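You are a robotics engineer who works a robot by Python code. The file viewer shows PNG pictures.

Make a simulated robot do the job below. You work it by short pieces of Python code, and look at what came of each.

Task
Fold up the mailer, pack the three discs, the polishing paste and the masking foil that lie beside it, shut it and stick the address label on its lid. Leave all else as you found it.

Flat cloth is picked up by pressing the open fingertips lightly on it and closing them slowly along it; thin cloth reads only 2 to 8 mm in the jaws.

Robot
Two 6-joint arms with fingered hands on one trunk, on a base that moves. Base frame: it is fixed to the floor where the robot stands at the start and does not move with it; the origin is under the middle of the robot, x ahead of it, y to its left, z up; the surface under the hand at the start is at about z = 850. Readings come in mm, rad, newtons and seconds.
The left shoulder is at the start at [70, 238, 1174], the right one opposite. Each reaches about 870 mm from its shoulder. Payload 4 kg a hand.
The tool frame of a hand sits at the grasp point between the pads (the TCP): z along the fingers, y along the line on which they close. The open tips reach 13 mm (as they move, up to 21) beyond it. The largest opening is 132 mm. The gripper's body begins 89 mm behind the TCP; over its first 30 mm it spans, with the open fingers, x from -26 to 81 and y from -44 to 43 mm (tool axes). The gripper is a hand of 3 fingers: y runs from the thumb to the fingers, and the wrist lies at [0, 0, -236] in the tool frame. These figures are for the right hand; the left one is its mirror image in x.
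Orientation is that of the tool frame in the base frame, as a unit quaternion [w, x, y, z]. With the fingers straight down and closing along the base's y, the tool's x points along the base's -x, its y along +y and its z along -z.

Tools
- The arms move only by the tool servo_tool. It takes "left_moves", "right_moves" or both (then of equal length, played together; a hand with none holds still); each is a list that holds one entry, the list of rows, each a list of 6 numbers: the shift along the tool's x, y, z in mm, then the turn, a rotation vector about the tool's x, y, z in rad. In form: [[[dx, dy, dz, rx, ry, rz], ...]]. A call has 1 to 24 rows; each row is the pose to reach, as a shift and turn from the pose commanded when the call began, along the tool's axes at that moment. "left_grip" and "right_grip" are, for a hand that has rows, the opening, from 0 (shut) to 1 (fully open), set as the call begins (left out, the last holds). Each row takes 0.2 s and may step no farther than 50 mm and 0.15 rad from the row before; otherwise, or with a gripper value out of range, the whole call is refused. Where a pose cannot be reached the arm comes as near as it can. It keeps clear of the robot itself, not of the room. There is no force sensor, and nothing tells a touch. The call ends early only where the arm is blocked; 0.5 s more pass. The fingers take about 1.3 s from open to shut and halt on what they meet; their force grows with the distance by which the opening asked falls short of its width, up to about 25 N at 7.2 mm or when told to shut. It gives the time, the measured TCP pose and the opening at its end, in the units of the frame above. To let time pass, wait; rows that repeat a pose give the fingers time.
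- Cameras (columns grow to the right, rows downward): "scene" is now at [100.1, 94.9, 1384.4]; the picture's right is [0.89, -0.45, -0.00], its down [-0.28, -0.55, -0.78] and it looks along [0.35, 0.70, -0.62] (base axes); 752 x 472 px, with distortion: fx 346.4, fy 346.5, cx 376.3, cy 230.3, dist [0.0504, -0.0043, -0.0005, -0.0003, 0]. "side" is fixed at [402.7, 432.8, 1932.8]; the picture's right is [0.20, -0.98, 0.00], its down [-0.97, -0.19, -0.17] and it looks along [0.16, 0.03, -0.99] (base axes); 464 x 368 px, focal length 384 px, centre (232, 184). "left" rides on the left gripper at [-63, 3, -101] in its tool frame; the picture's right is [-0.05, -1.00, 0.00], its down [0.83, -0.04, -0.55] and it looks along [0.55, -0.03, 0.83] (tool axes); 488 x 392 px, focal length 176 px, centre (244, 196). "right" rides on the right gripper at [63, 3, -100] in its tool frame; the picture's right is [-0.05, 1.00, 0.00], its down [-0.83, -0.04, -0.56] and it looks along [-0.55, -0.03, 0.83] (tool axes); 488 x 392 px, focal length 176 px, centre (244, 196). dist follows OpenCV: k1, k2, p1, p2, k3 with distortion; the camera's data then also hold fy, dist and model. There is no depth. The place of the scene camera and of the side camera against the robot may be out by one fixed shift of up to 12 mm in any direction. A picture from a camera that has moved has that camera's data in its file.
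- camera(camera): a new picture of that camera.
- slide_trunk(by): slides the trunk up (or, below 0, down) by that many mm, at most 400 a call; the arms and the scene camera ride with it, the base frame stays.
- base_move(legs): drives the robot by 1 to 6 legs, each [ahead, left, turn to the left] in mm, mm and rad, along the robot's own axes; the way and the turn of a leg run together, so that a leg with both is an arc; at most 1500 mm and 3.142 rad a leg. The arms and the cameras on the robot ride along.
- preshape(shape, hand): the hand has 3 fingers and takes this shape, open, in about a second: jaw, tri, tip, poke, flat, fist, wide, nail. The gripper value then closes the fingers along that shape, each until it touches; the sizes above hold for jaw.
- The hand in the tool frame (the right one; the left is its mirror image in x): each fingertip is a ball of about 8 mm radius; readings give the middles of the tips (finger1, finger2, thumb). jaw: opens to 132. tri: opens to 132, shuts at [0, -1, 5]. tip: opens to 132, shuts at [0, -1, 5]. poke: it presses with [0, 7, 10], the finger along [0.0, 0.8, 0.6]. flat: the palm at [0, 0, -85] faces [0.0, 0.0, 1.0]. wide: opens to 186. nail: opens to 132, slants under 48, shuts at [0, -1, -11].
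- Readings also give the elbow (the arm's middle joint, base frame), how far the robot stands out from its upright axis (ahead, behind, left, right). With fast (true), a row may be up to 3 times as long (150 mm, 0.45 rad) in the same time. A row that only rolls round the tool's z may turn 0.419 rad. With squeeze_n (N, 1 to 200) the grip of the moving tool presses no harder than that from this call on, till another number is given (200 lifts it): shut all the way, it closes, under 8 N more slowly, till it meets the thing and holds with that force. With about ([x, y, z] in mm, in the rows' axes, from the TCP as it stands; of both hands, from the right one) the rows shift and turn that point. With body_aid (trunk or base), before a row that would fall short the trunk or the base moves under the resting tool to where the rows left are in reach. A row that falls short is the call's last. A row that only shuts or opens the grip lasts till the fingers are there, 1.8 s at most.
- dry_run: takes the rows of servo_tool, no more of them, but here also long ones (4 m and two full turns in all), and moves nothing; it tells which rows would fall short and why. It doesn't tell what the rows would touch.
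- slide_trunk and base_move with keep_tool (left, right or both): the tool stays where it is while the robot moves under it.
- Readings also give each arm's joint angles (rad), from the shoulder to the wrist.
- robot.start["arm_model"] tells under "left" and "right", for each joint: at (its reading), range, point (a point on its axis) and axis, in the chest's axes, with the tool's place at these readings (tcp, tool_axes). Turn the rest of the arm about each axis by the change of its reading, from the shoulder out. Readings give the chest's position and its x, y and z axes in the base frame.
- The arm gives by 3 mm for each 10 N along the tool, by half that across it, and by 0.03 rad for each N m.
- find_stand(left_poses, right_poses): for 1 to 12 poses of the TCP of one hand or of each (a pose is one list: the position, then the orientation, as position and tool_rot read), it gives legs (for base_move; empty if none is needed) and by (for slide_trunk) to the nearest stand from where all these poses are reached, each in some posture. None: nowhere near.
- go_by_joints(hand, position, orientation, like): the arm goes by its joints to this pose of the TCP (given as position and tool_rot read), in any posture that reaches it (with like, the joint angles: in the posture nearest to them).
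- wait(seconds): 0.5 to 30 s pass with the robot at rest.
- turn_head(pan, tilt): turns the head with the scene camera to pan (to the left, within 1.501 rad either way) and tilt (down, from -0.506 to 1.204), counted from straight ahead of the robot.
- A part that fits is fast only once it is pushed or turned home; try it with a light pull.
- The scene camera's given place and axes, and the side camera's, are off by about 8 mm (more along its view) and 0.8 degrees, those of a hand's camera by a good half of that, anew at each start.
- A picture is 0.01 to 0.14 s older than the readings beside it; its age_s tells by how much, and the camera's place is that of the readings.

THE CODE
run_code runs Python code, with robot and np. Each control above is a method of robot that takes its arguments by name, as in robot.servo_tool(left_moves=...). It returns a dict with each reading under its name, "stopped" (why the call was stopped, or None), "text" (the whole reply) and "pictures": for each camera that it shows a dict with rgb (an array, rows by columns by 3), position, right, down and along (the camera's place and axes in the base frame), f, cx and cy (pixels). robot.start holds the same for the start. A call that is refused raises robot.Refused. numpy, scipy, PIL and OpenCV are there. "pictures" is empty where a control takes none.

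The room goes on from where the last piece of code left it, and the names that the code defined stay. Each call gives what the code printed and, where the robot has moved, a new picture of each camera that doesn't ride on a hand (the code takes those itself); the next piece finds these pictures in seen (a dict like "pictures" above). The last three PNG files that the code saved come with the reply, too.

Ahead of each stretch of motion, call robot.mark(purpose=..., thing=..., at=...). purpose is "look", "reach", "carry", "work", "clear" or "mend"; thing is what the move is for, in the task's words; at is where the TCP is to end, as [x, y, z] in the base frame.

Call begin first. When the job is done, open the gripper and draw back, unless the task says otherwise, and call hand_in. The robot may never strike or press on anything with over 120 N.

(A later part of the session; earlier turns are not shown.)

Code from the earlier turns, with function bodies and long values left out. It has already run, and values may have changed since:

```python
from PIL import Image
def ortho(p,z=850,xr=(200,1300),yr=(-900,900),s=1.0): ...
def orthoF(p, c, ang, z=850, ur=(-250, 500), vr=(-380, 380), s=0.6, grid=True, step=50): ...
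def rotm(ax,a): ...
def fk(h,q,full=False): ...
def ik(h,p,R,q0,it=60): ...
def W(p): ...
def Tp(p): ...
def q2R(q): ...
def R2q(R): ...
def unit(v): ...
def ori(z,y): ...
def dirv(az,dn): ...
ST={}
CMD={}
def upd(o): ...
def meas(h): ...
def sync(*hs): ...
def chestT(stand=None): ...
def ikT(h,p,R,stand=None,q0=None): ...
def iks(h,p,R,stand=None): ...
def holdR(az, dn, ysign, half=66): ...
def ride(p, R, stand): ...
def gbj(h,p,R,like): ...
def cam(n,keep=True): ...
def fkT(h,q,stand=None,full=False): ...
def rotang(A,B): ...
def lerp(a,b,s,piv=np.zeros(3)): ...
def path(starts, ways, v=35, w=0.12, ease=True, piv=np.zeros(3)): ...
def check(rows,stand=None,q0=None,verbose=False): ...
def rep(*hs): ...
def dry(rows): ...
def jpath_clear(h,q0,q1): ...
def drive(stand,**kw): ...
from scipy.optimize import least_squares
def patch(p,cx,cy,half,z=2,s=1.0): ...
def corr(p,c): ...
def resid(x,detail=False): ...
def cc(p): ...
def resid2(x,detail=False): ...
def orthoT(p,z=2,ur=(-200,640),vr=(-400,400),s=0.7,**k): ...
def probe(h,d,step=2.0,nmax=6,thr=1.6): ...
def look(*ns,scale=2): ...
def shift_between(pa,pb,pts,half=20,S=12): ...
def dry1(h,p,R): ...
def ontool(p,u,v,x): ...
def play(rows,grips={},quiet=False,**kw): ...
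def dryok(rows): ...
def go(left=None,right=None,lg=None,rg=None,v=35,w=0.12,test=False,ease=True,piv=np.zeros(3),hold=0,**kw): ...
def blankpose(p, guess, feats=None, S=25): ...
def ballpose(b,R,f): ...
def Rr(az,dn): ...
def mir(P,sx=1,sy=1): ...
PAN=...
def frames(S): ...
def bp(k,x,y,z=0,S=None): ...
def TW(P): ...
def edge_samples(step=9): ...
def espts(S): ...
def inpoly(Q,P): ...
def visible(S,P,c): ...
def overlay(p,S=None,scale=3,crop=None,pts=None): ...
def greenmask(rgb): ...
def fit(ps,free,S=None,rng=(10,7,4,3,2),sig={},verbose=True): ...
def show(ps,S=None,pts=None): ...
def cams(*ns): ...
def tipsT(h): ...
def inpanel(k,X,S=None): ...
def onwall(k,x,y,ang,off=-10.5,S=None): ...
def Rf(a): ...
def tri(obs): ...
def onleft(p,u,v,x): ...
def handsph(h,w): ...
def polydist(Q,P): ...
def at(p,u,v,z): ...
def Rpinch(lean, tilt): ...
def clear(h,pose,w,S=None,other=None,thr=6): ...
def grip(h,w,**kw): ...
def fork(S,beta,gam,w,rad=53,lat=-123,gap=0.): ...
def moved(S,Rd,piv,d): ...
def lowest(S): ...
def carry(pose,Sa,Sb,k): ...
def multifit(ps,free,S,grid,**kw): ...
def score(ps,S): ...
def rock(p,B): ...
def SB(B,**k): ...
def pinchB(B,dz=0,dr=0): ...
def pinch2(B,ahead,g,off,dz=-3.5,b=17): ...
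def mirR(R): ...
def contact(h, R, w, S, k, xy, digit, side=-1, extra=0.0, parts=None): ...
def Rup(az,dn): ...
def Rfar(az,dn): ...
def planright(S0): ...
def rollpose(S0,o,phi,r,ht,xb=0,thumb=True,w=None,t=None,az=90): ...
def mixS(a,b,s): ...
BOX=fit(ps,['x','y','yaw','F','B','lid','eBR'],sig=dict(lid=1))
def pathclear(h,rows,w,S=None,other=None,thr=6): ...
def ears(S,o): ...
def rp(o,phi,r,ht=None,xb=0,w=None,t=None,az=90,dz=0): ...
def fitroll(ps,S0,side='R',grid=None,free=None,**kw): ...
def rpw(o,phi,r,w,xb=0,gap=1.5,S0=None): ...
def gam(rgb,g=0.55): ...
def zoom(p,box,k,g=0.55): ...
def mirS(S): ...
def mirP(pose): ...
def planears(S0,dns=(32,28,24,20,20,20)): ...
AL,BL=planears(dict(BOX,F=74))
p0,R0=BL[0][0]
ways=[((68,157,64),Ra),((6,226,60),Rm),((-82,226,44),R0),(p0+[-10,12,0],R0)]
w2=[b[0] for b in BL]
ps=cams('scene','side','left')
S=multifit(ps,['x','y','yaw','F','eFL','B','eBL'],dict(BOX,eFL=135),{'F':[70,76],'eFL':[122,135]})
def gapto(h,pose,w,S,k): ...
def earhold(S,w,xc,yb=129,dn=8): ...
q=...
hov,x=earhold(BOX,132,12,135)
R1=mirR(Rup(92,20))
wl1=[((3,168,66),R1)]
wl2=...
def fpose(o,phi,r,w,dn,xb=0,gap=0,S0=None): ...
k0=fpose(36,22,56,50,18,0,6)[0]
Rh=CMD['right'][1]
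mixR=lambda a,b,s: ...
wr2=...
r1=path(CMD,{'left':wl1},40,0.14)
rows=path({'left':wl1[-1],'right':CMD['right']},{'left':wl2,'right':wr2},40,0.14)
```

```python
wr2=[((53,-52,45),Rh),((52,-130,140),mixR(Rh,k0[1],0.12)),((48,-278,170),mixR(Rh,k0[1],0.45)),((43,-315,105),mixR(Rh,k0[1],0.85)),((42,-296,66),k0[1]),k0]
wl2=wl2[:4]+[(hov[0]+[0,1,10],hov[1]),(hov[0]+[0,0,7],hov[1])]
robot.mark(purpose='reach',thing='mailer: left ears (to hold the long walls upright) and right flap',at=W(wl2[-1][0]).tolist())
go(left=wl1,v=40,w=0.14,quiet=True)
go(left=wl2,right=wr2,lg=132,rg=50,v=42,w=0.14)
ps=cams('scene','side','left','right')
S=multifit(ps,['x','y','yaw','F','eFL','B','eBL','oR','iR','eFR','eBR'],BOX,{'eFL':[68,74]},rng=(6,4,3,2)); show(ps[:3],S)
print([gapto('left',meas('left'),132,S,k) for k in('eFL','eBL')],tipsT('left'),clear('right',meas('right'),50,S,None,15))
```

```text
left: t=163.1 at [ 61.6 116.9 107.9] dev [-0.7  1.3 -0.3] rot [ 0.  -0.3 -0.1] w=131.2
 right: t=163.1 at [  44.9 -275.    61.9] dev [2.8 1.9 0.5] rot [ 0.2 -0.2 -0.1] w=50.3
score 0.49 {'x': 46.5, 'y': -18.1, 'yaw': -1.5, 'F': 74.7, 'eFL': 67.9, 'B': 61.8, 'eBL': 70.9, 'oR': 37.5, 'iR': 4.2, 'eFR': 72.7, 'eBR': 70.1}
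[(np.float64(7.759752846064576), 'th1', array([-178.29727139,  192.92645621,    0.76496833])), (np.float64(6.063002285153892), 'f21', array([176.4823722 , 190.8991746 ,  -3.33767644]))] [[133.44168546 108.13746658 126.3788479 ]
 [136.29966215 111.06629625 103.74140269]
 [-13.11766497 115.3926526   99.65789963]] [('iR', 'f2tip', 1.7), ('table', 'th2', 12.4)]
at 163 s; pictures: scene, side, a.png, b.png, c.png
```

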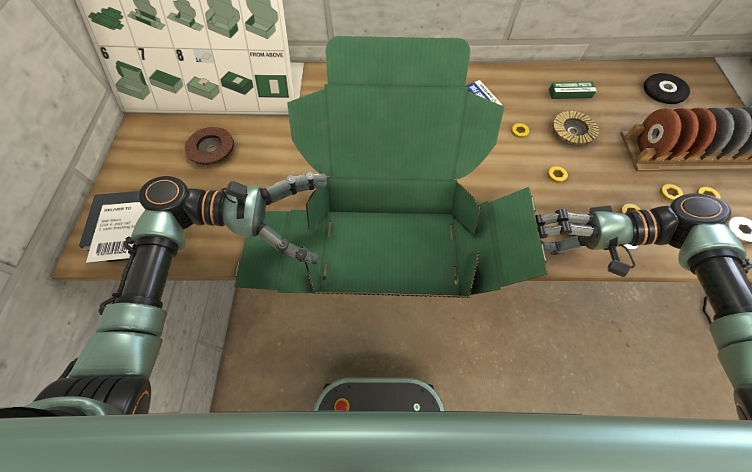

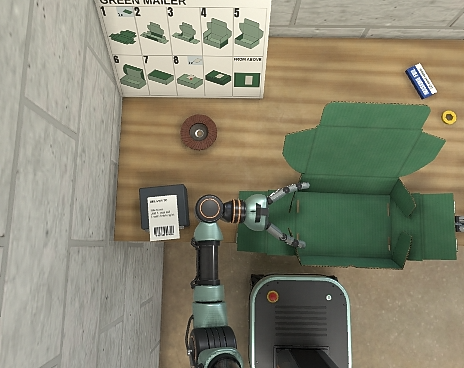

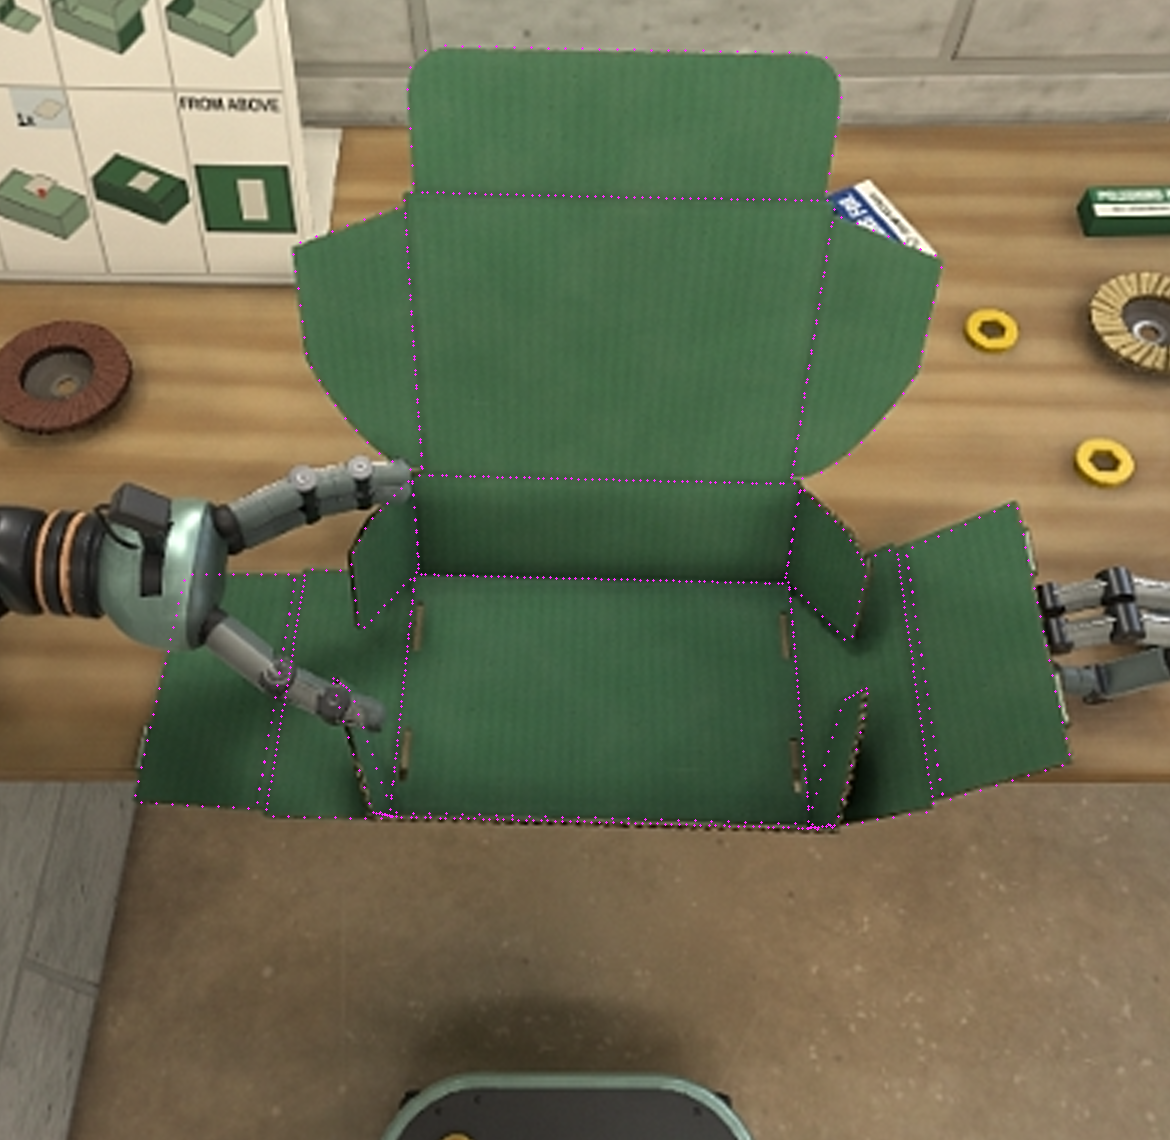

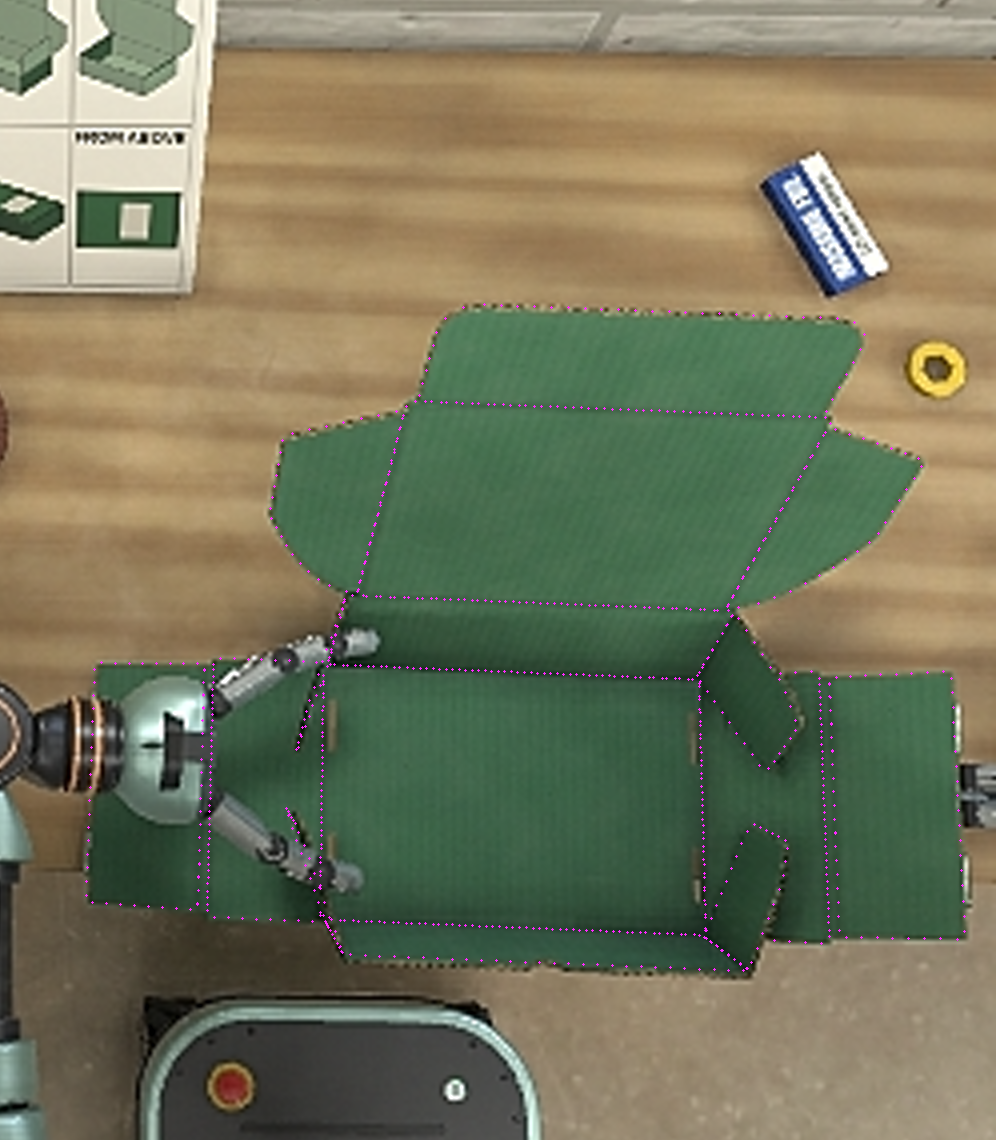

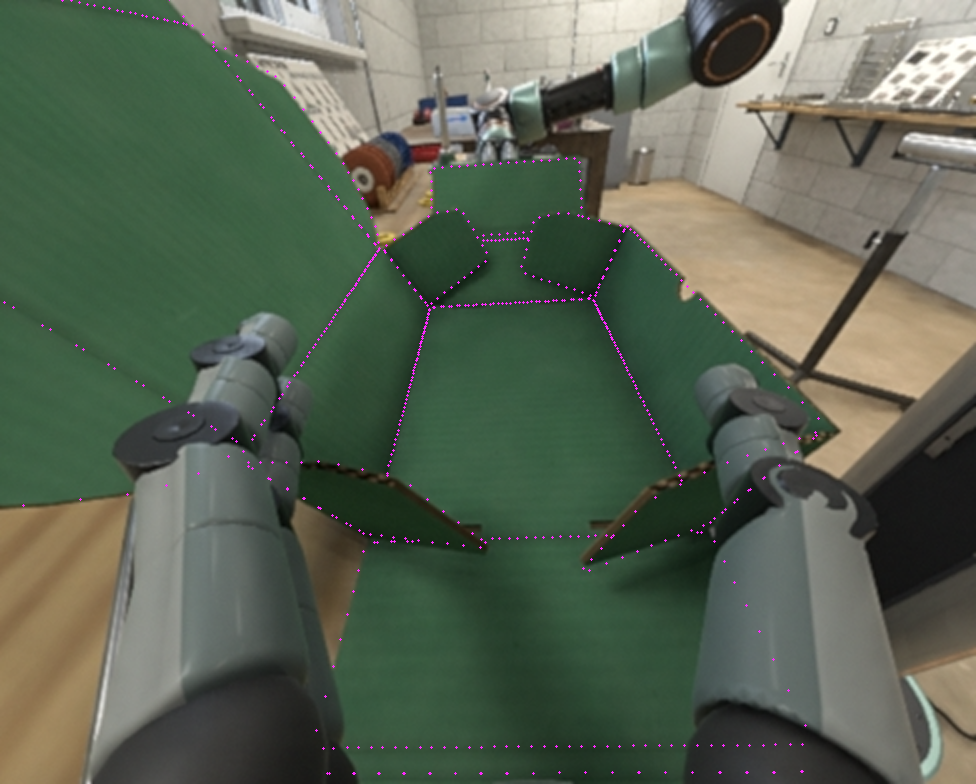

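```python
BOX.update(x=46.7,y=-18.5,yaw=-1.4,F=74.5,B=62,eFL=69,eBL=71,oR=37,sR=8,iR=8)
h0,_=earhold(BOX,132,12,136); h1,_=earhold(dict(BOX,F=83,B=78),90,5,136)
k1=fpose(37,16,56,50,18,0,0)[0]; k2=fpose(58,16,56,50,18)[0]
print(h0[0],h1[0])
robot.mark(purpose='work',thing='mailer: long walls drawn upright by the left ears',at=W(h1[0]).tolist())
go(left=[(h0[0]+[0,0,-1.5],h0[1])],right=[k1],v=6,quiet=True)
go(left=[(h1[0]+[0,0,-0.5],h1[1])],right=[k2],lg=90,v=14,squeeze_n=200)
ps=cams('scene','side','left','right')
S=multifit(ps,['x','y','yaw','F','eFL','B','eBL','oR','iR','eFR','eBR'],dict(BOX,F=83,B=78,oR=58,eFR=84,eBR=82),{'B':[68,78],'F':[78,84]},rng=(8,6,4,3,2)); show(ps[:3],S)
print([gapto('left',meas('left'),90,S,k) for k in('eFL','eBL')],tipsT('left'))
```

```text
[ 62.01919411 117.16621647 100.96902693] [ 55.02128368 117.33724172  95.13738934]
 left: t=165.3 at [ 52.3 117.9  95.7] dev [-2.8  0.5  1.1] rot [-0.2 -0.1  0.3] w=52.0
 right: t=165.3 at [  43.5 -233.    95.2] dev [2.  1.5 0.4] rot [ 0.1 -0.  -0. ] w=50.3
score 0.507 {'x': 46.0, 'y': -18.2, 'yaw': -1.4, 'F': 82.0, 'eFL': 69.7, 'B': 76.6, 'eBL': 70.8, 'oR': 58.9, 'iR': 6.3, 'eFR': 84.0, 'eBR': 83.2}
[(np.float64(0.18197950550221514), 'th0', array([-171.17637371,  180.61448744,    1.0012925 ])), (np.float64(-0.26401245453645855), 'f20', array([1.70704630e+02, 1.81772078e+02, 5.49066278e-02]))] [[ 84.7035952  110.23498743 110.96152927]
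 [ 89.83806947 113.48977718  88.67827283]
 [ 19.4557058  115.37501893  91.14378459]]
at 165 s; pictures: scene, side, a.png, b.png, c.png
```

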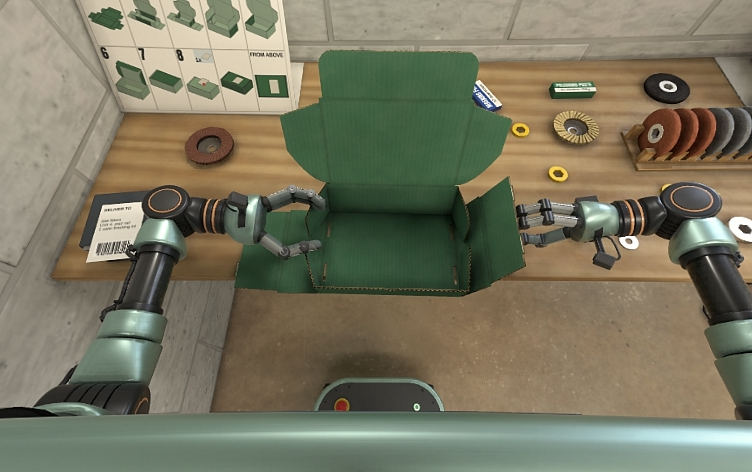

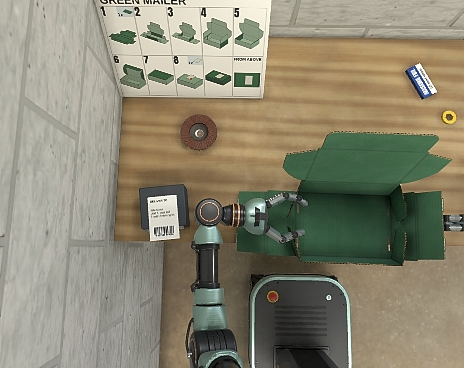

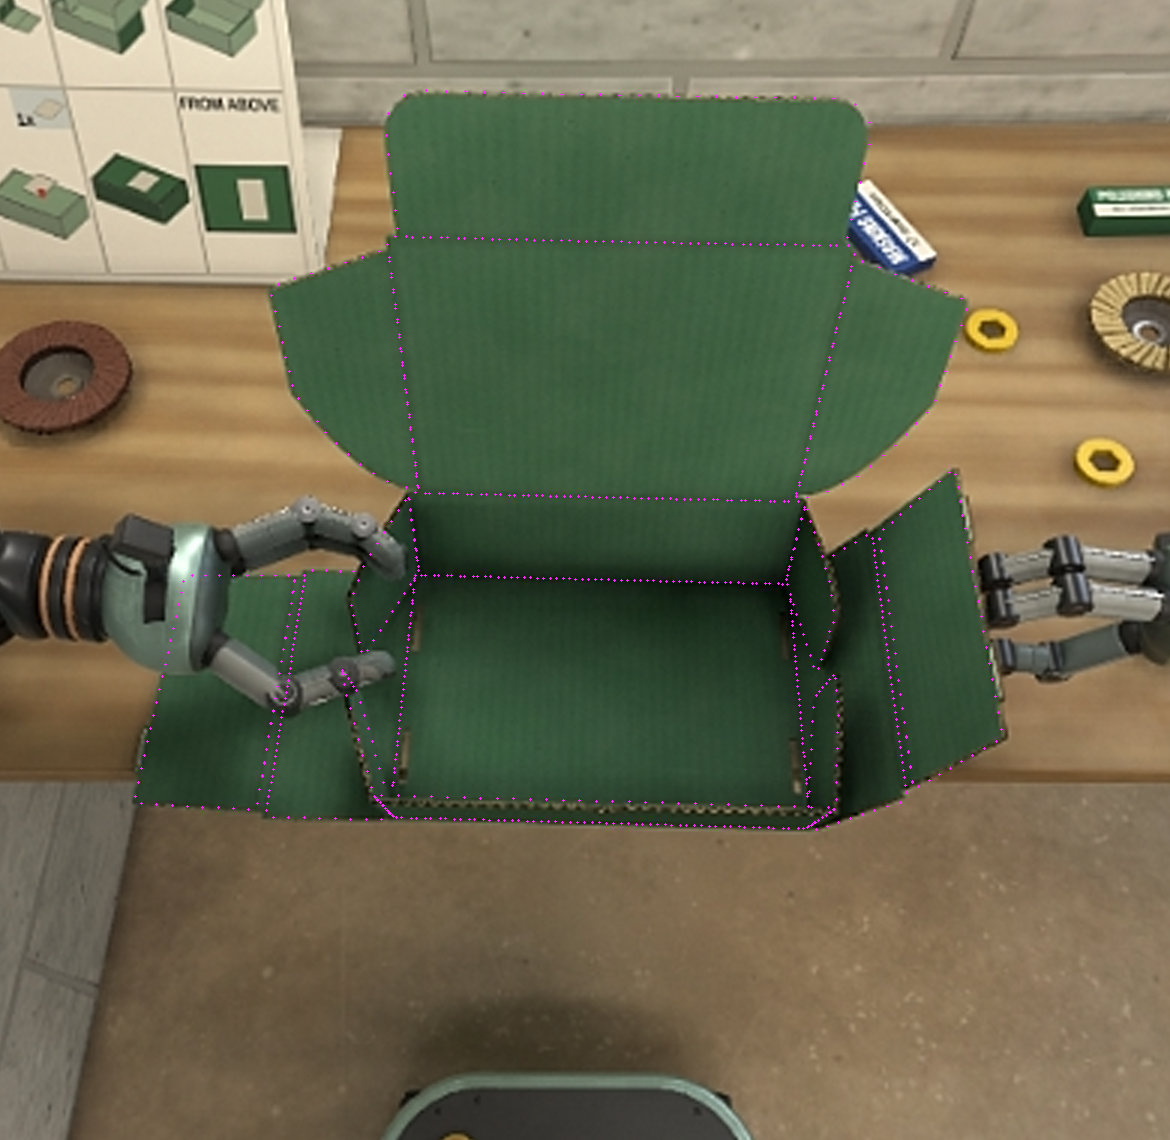

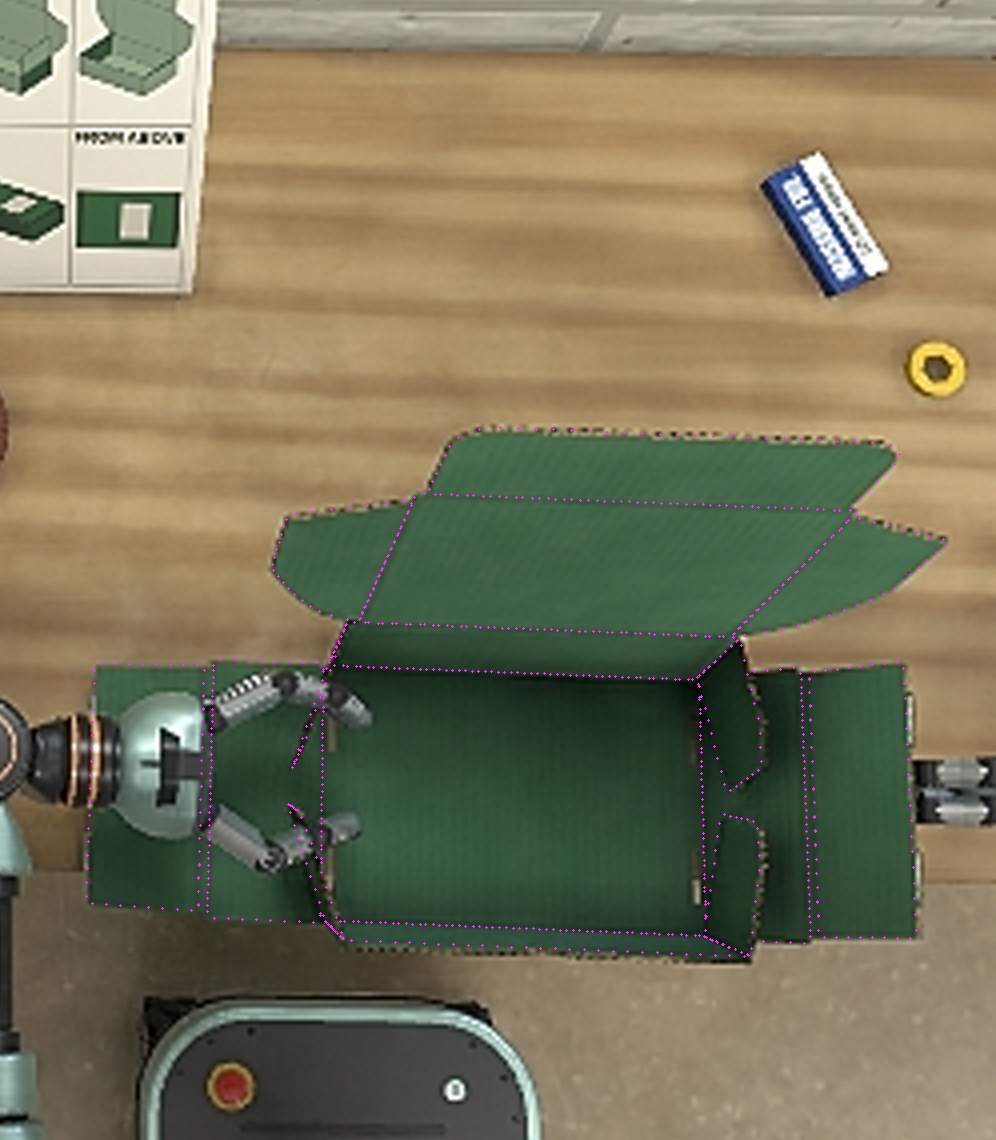

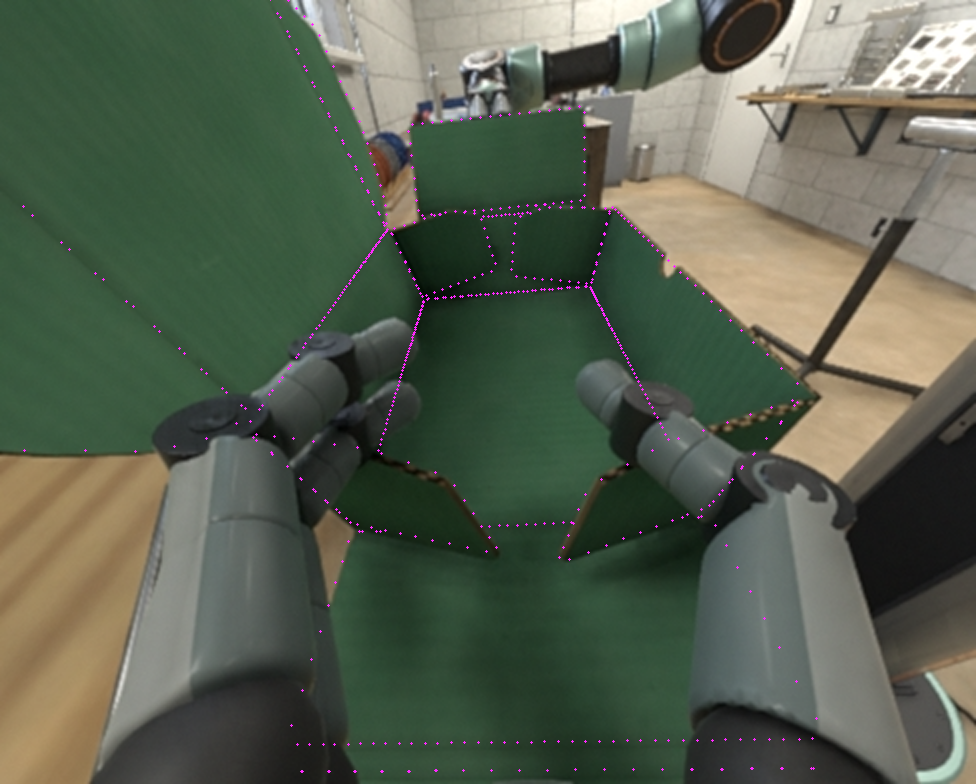

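```python
o=robot.camera(camera='left'); print(o['text'][:2500])
ps=cams('scene','side','left','right'); print(ST['left_width'],ST['left_fingertips'])
Image.fromarray(zoom(ps[2],(60,130,440,330),3,0.7)).save('a.png')
```

```text
taken
52.0 [[-11.7, 34.4, 4.9], [11.3, 36.5, 4.6], [-0.2, -33.0, 3.7]]
at 166 s; pictures: a.png
```

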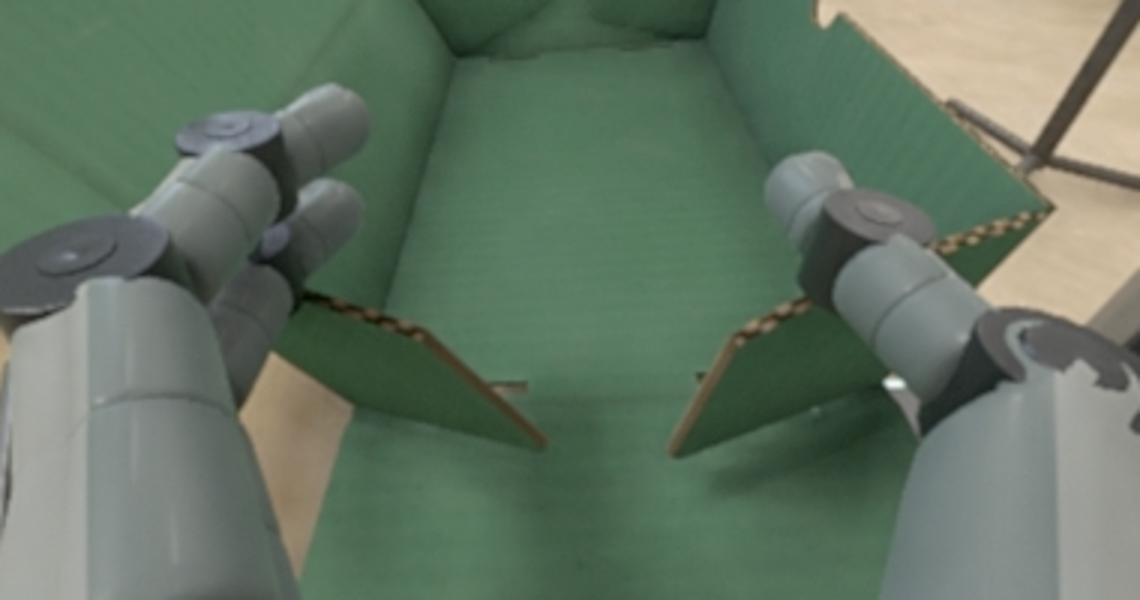

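```python
BOX.update({k:S[k] for k in('F','B','eFL','eBL','oR','eFR','eBR')}); BOX.update(x=46.3,y=-18.3)
p,R=CMD['left']; k3=fpose(72,15,58,50,18)[0]
go(left=[(p+[-4,0,-6],R)],right=[k3],v=9)
ps=cams('scene','side','left','right')
S=multifit(ps,['x','y','yaw','F','eFL','B','eBL','oR','iR','eFR','eBR'],dict(BOX,F=86,B=84,oR=72,eFR=87,eBR=87),{'B':[78,85],'F':[82,88]},rng=(8,6,4,3,2)); show(ps[:3],S)
print(tipsT('left'))
```

```text
left: t=167.1 at [ 52.1 119.9  93.2] dev [1.1 2.6 4.6] rot [-0.1 -0.3 -0. ] w=89.1
 right: t=167.1 at [  43.9 -202.5  110.1] dev [2.1 1.1 0.6] rot [ 0.1 -0.  -0. ] w=49.3
score 0.513 {'x': 45.3, 'y': -17.7, 'yaw': -1.0, 'F': 84.0, 'eFL': 64.7, 'B': 73.3, 'eBL': 66.5, 'oR': 73.8, 'iR': 5.1, 'eFR': 88.4, 'eBR': 85.5}
[[102.05087305 111.15640033 111.30751269]
 [105.45492441 113.87586023  87.49749437]
 [ -1.27627416 118.21617732  85.81437244]]
at 167 s; pictures: scene, side, a.png, b.png, c.png
```

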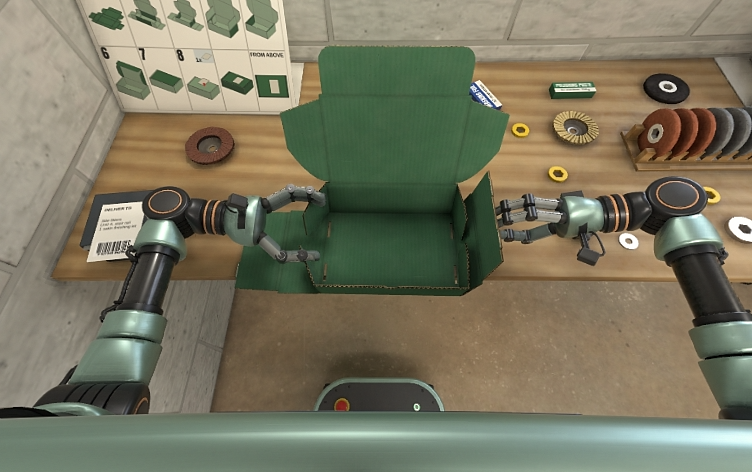

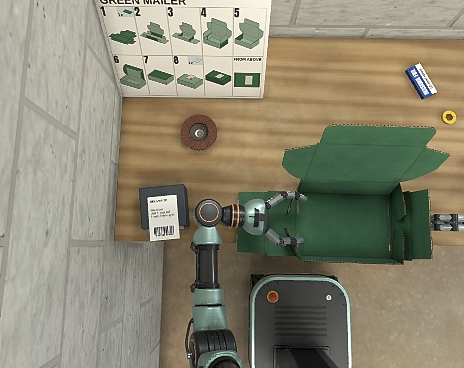

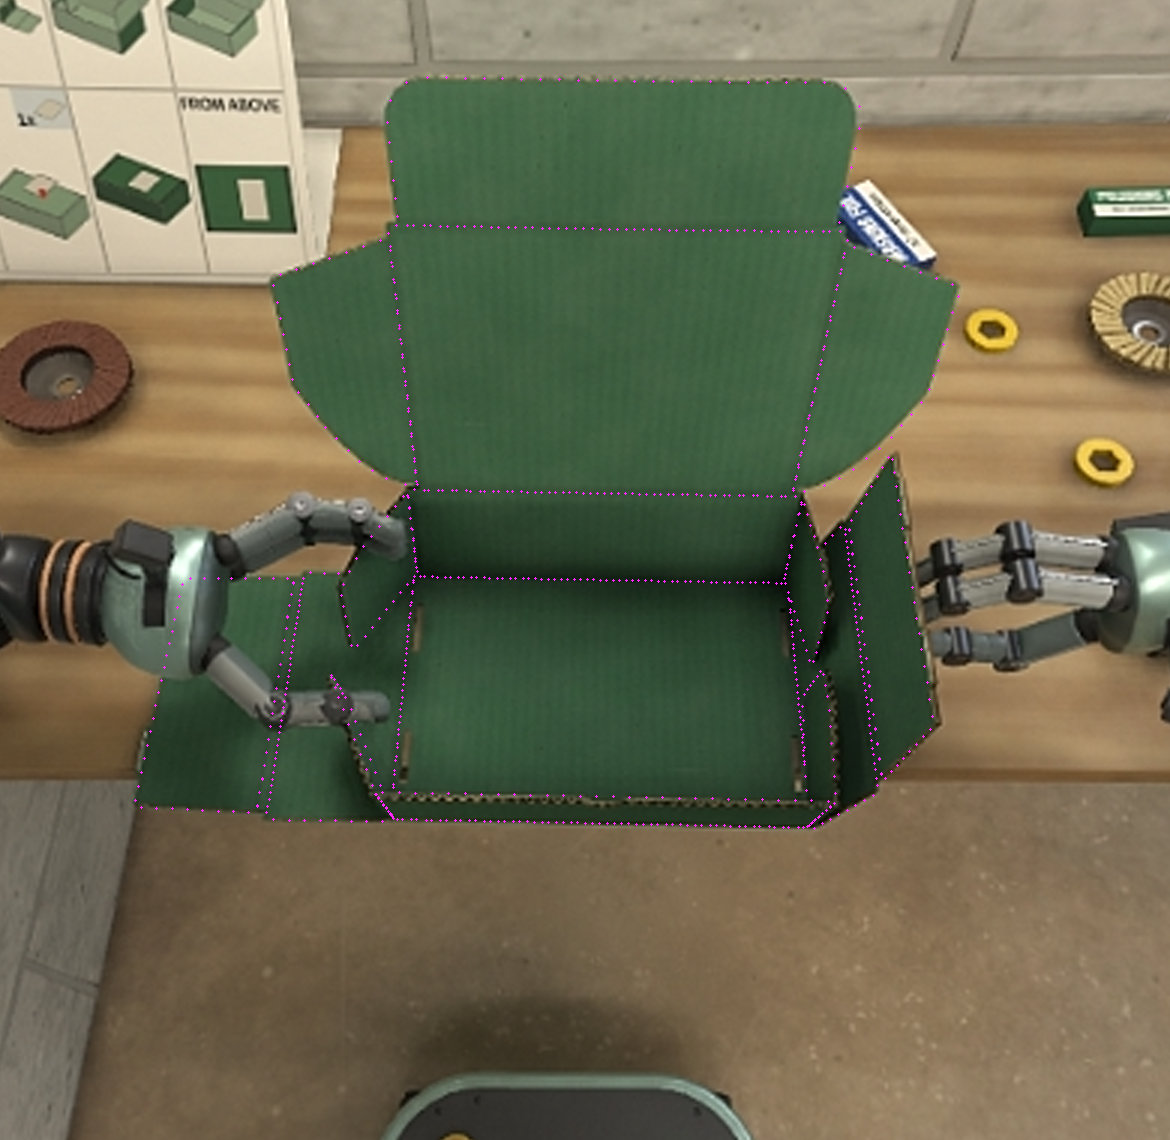

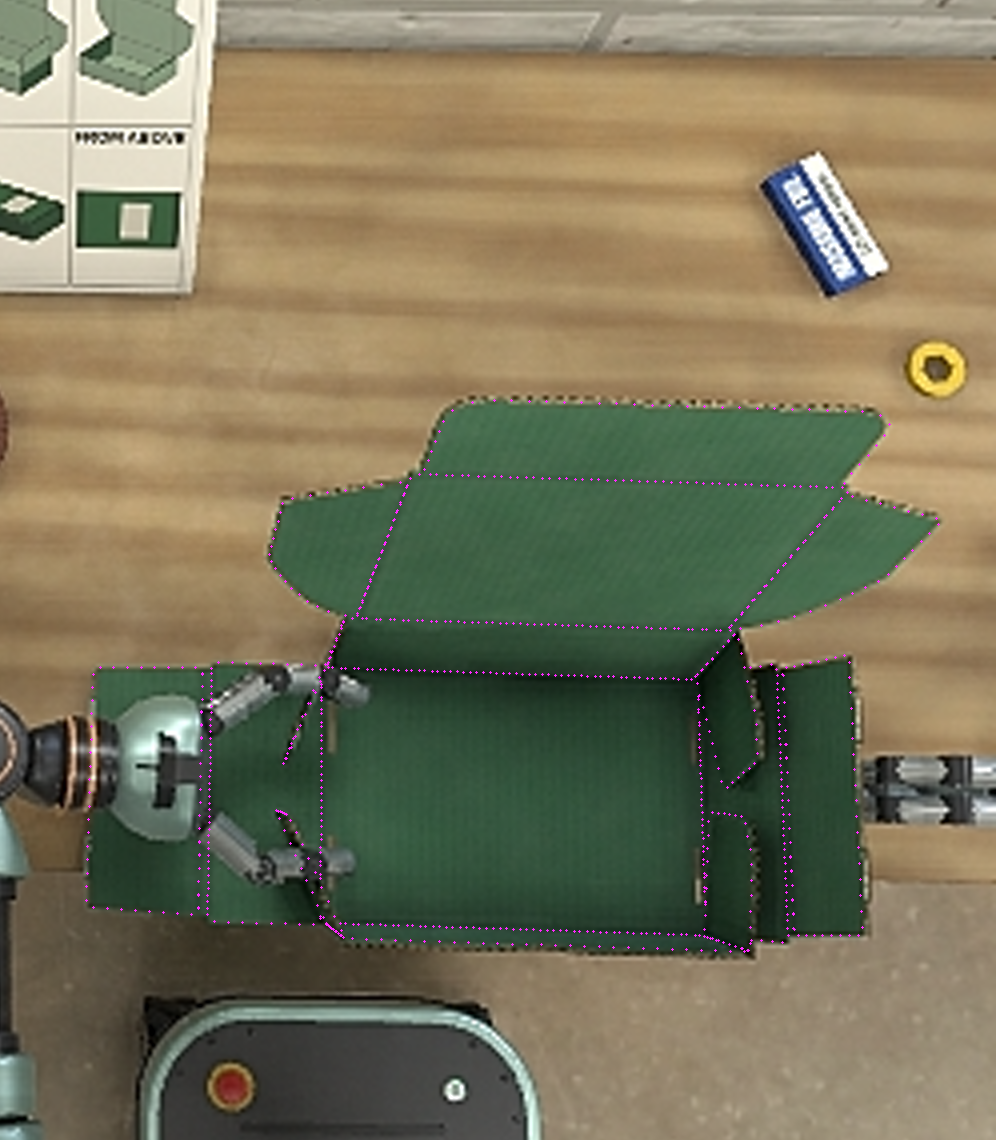

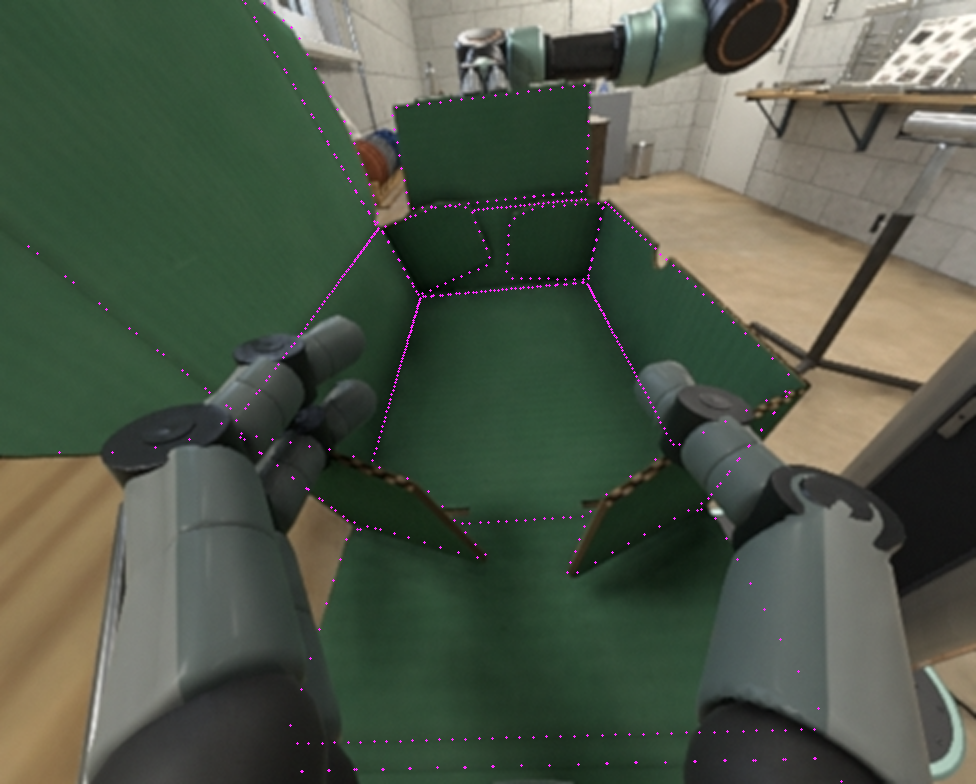

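```python
p,R=CMD['left']
go(left=[(p+[-2,0,-0.5],R)],lg=52,v=3,hold=4,squeeze_n=8)
ps=cams('scene','side','left','right')
S=multifit(ps,['x','y','yaw','F','eFL','B','eBL','oR','iR','eFR','eBR'],dict(S,F=88,B=86),{'B':[78,84,90],'F':[84,90]},rng=(8,6,4,3,2)); show(ps[:3],S)
print(tipsT('left'))
```

```text
left: t=168.6 at [ 48.7 118.6  89.2] dev [-0.3  1.3  1.1] rot [-0.2 -0.3  0.1] w=44.6
score 0.536 {'x': 45.4, 'y': -17.6, 'yaw': -1.3, 'F': 87.2, 'eFL': 66.3, 'B': 85.3, 'eBL': 68.5, 'oR': 80.0, 'iR': -7.5, 'eFR': 88.5, 'eBR': 88.5}
[[ 75.54814173 110.98868242 104.70661794]
 [ 80.27839788 113.80428767  80.58386843]
 [ 19.49079023 116.77953622  84.60066471]]
at 169 s; pictures: scene, side, a.png, b.png, c.png
```

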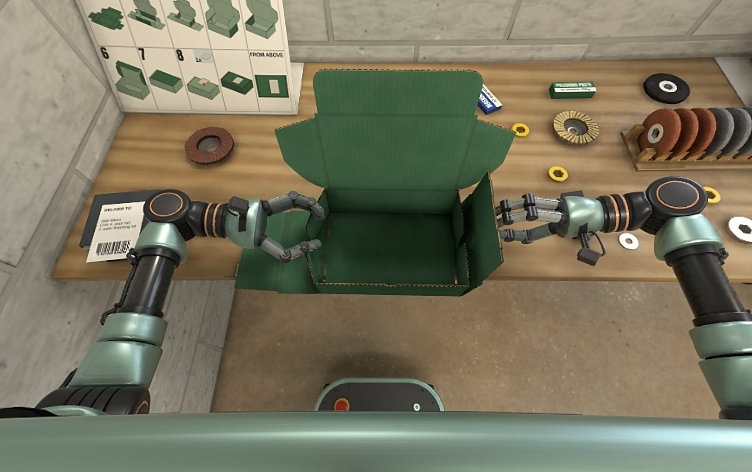

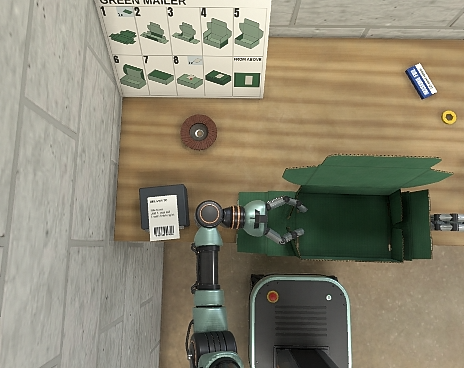

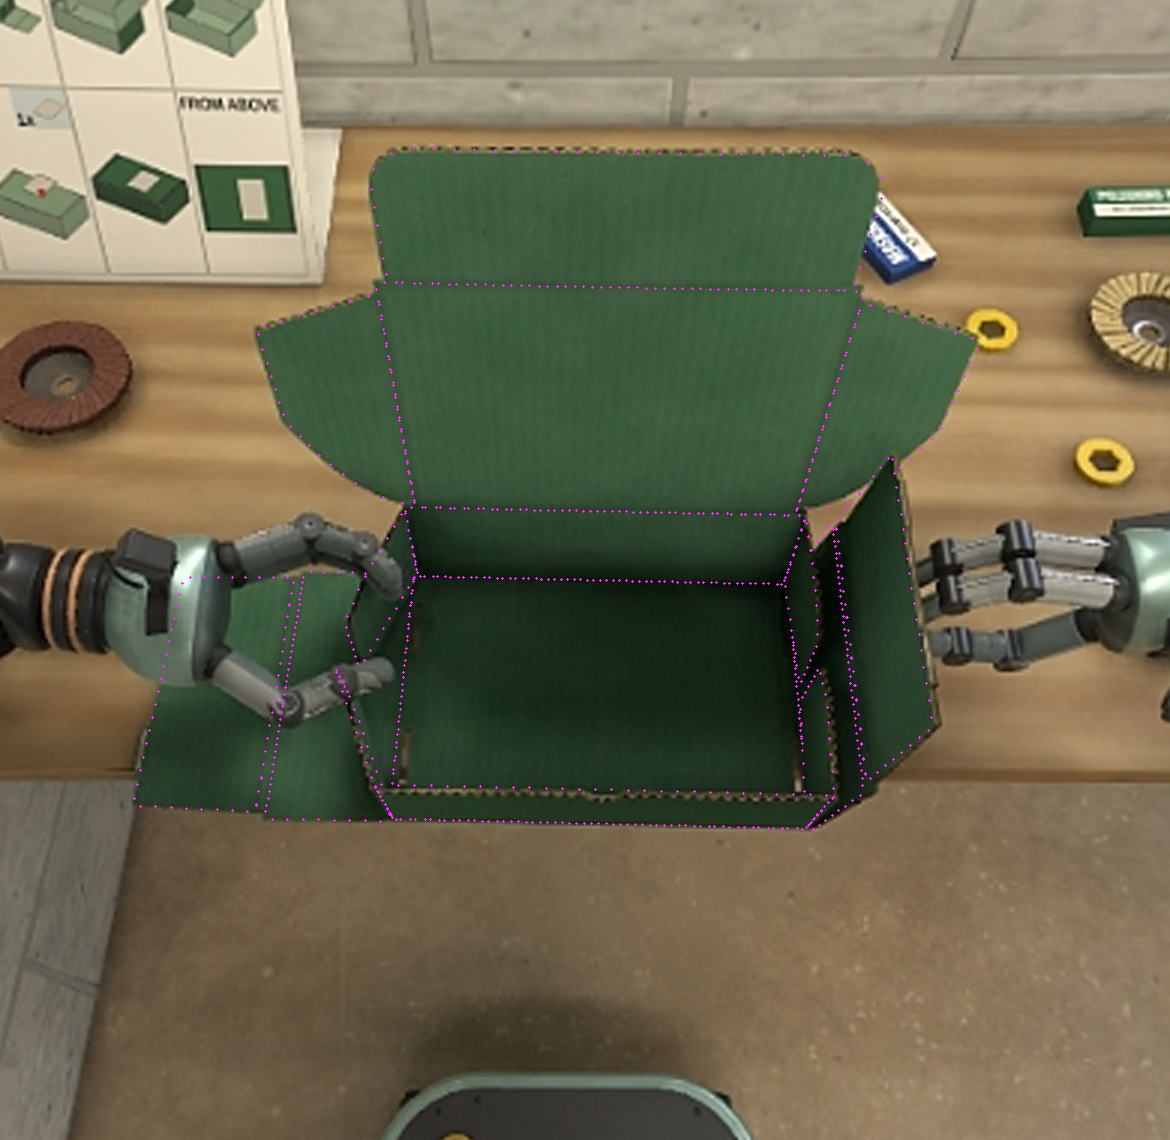

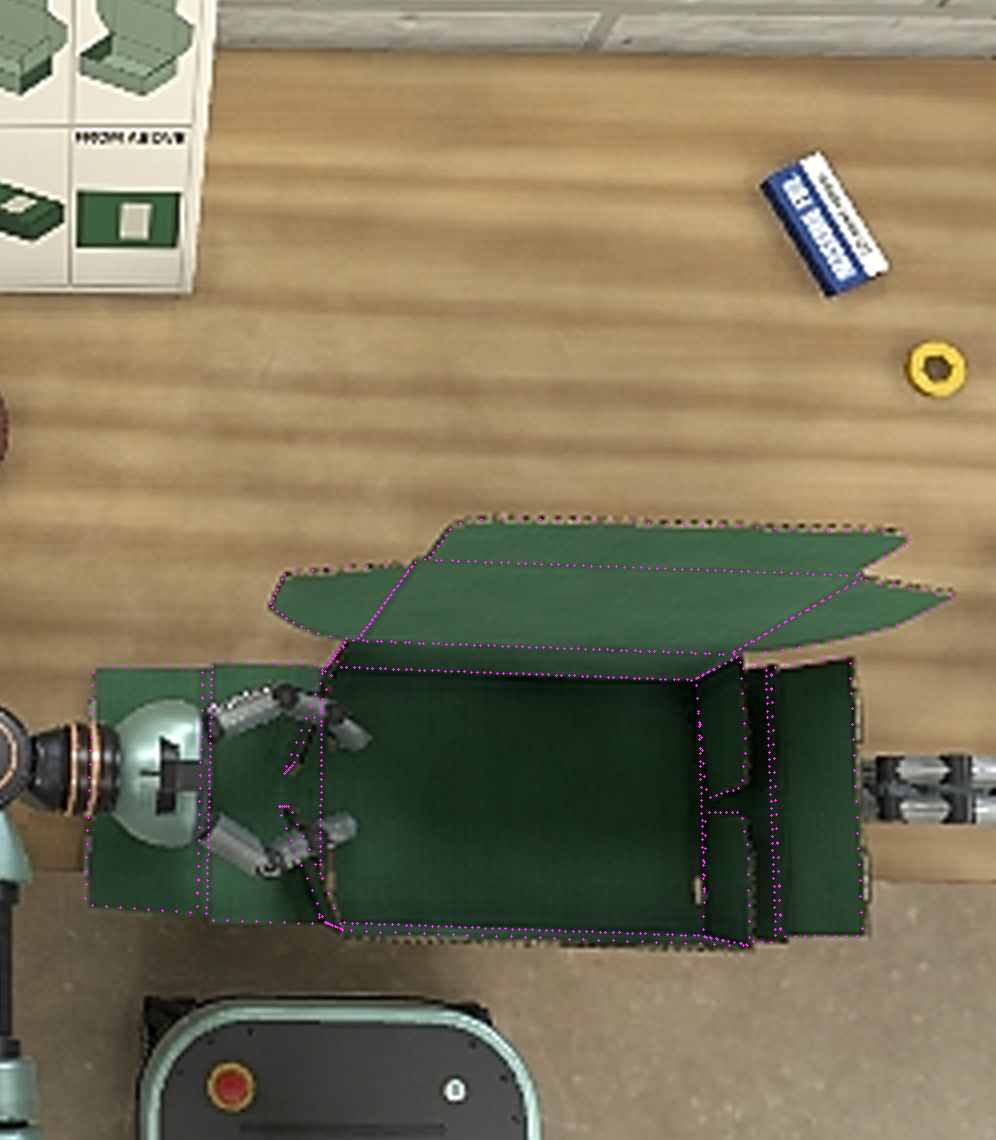

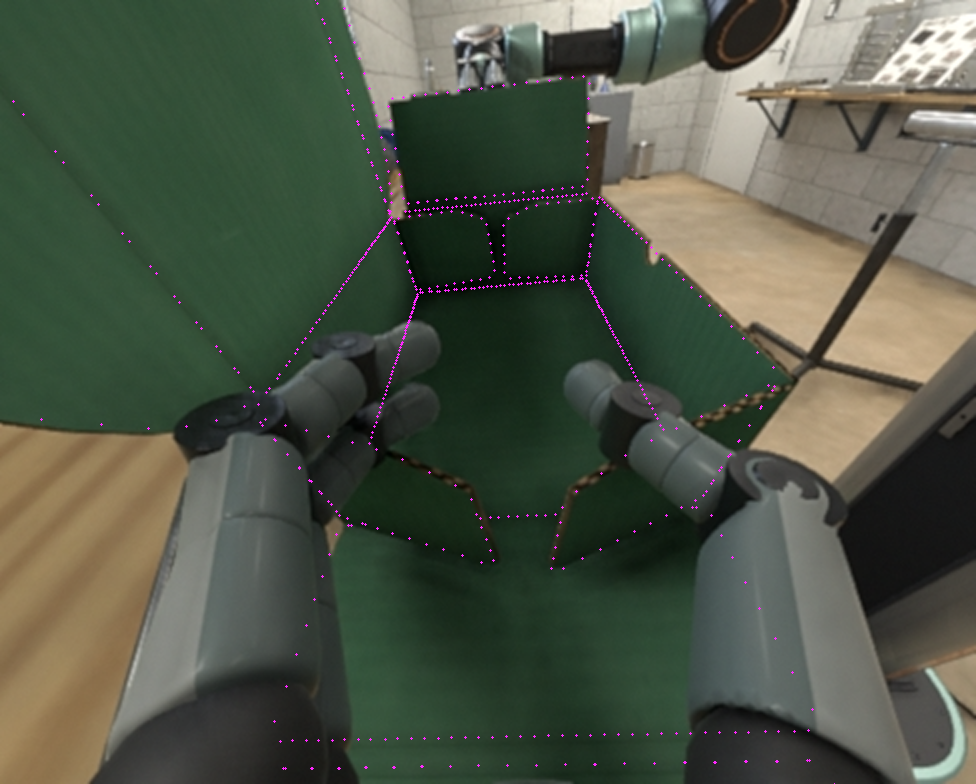

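```python
BOX.update({k:S[k] for k in('x','y','yaw','F','B','eFL','eBL','eFR','eBR')}); BOX.update(oR=74,sR=7,iR=7)
p,R=CMD['left']; k4=fpose(86,15,60,50,20)[0]
robot.mark(purpose='work',thing='mailer: right side wall',at=W(k4[0]).tolist())
go(left=[(p+[-0.5,0,-6.5],R)],right=[k4],lg=38,v=9,hold=1,squeeze_n=8)
ps=cams('scene','side','left','right')
S=multifit(ps,['x','y','yaw','F','eFL','B','eBL','oR','iR'],dict(BOX,F=90,B=90,oR=86,eFR=90,eBR=90),{'B':[85,91],'F':[86,91]},rng=(8,6,4,3,2)); show(ps[:3],S)
print(tipsT('left'))
```

```text
left: t=170.4 at [ 51.  118.7  85.5] dev [2.5 1.4 3.9] rot [-0.1 -0.3 -0. ] w=34.1
 right: t=170.4 at [  44.5 -166.9  117.5] dev [2.4 2.1 0.5] rot [ 0.4 -0.  -0.2] w=50.1
score 0.536 {'x': 46.0, 'y': -18.0, 'yaw': -1.1, 'F': 88.0, 'eFL': 67.7, 'B': 91.0, 'eBL': 67.1, 'oR': 86.2, 'iR': 12.0}
[[ 74.70826132 111.31280258  99.82856734]
 [ 75.26697954 115.24460338  75.78550646]
 [ 29.30785145 117.04902557  81.73551537]]
at 170 s; pictures: scene, side, a.png, b.png, c.png
```

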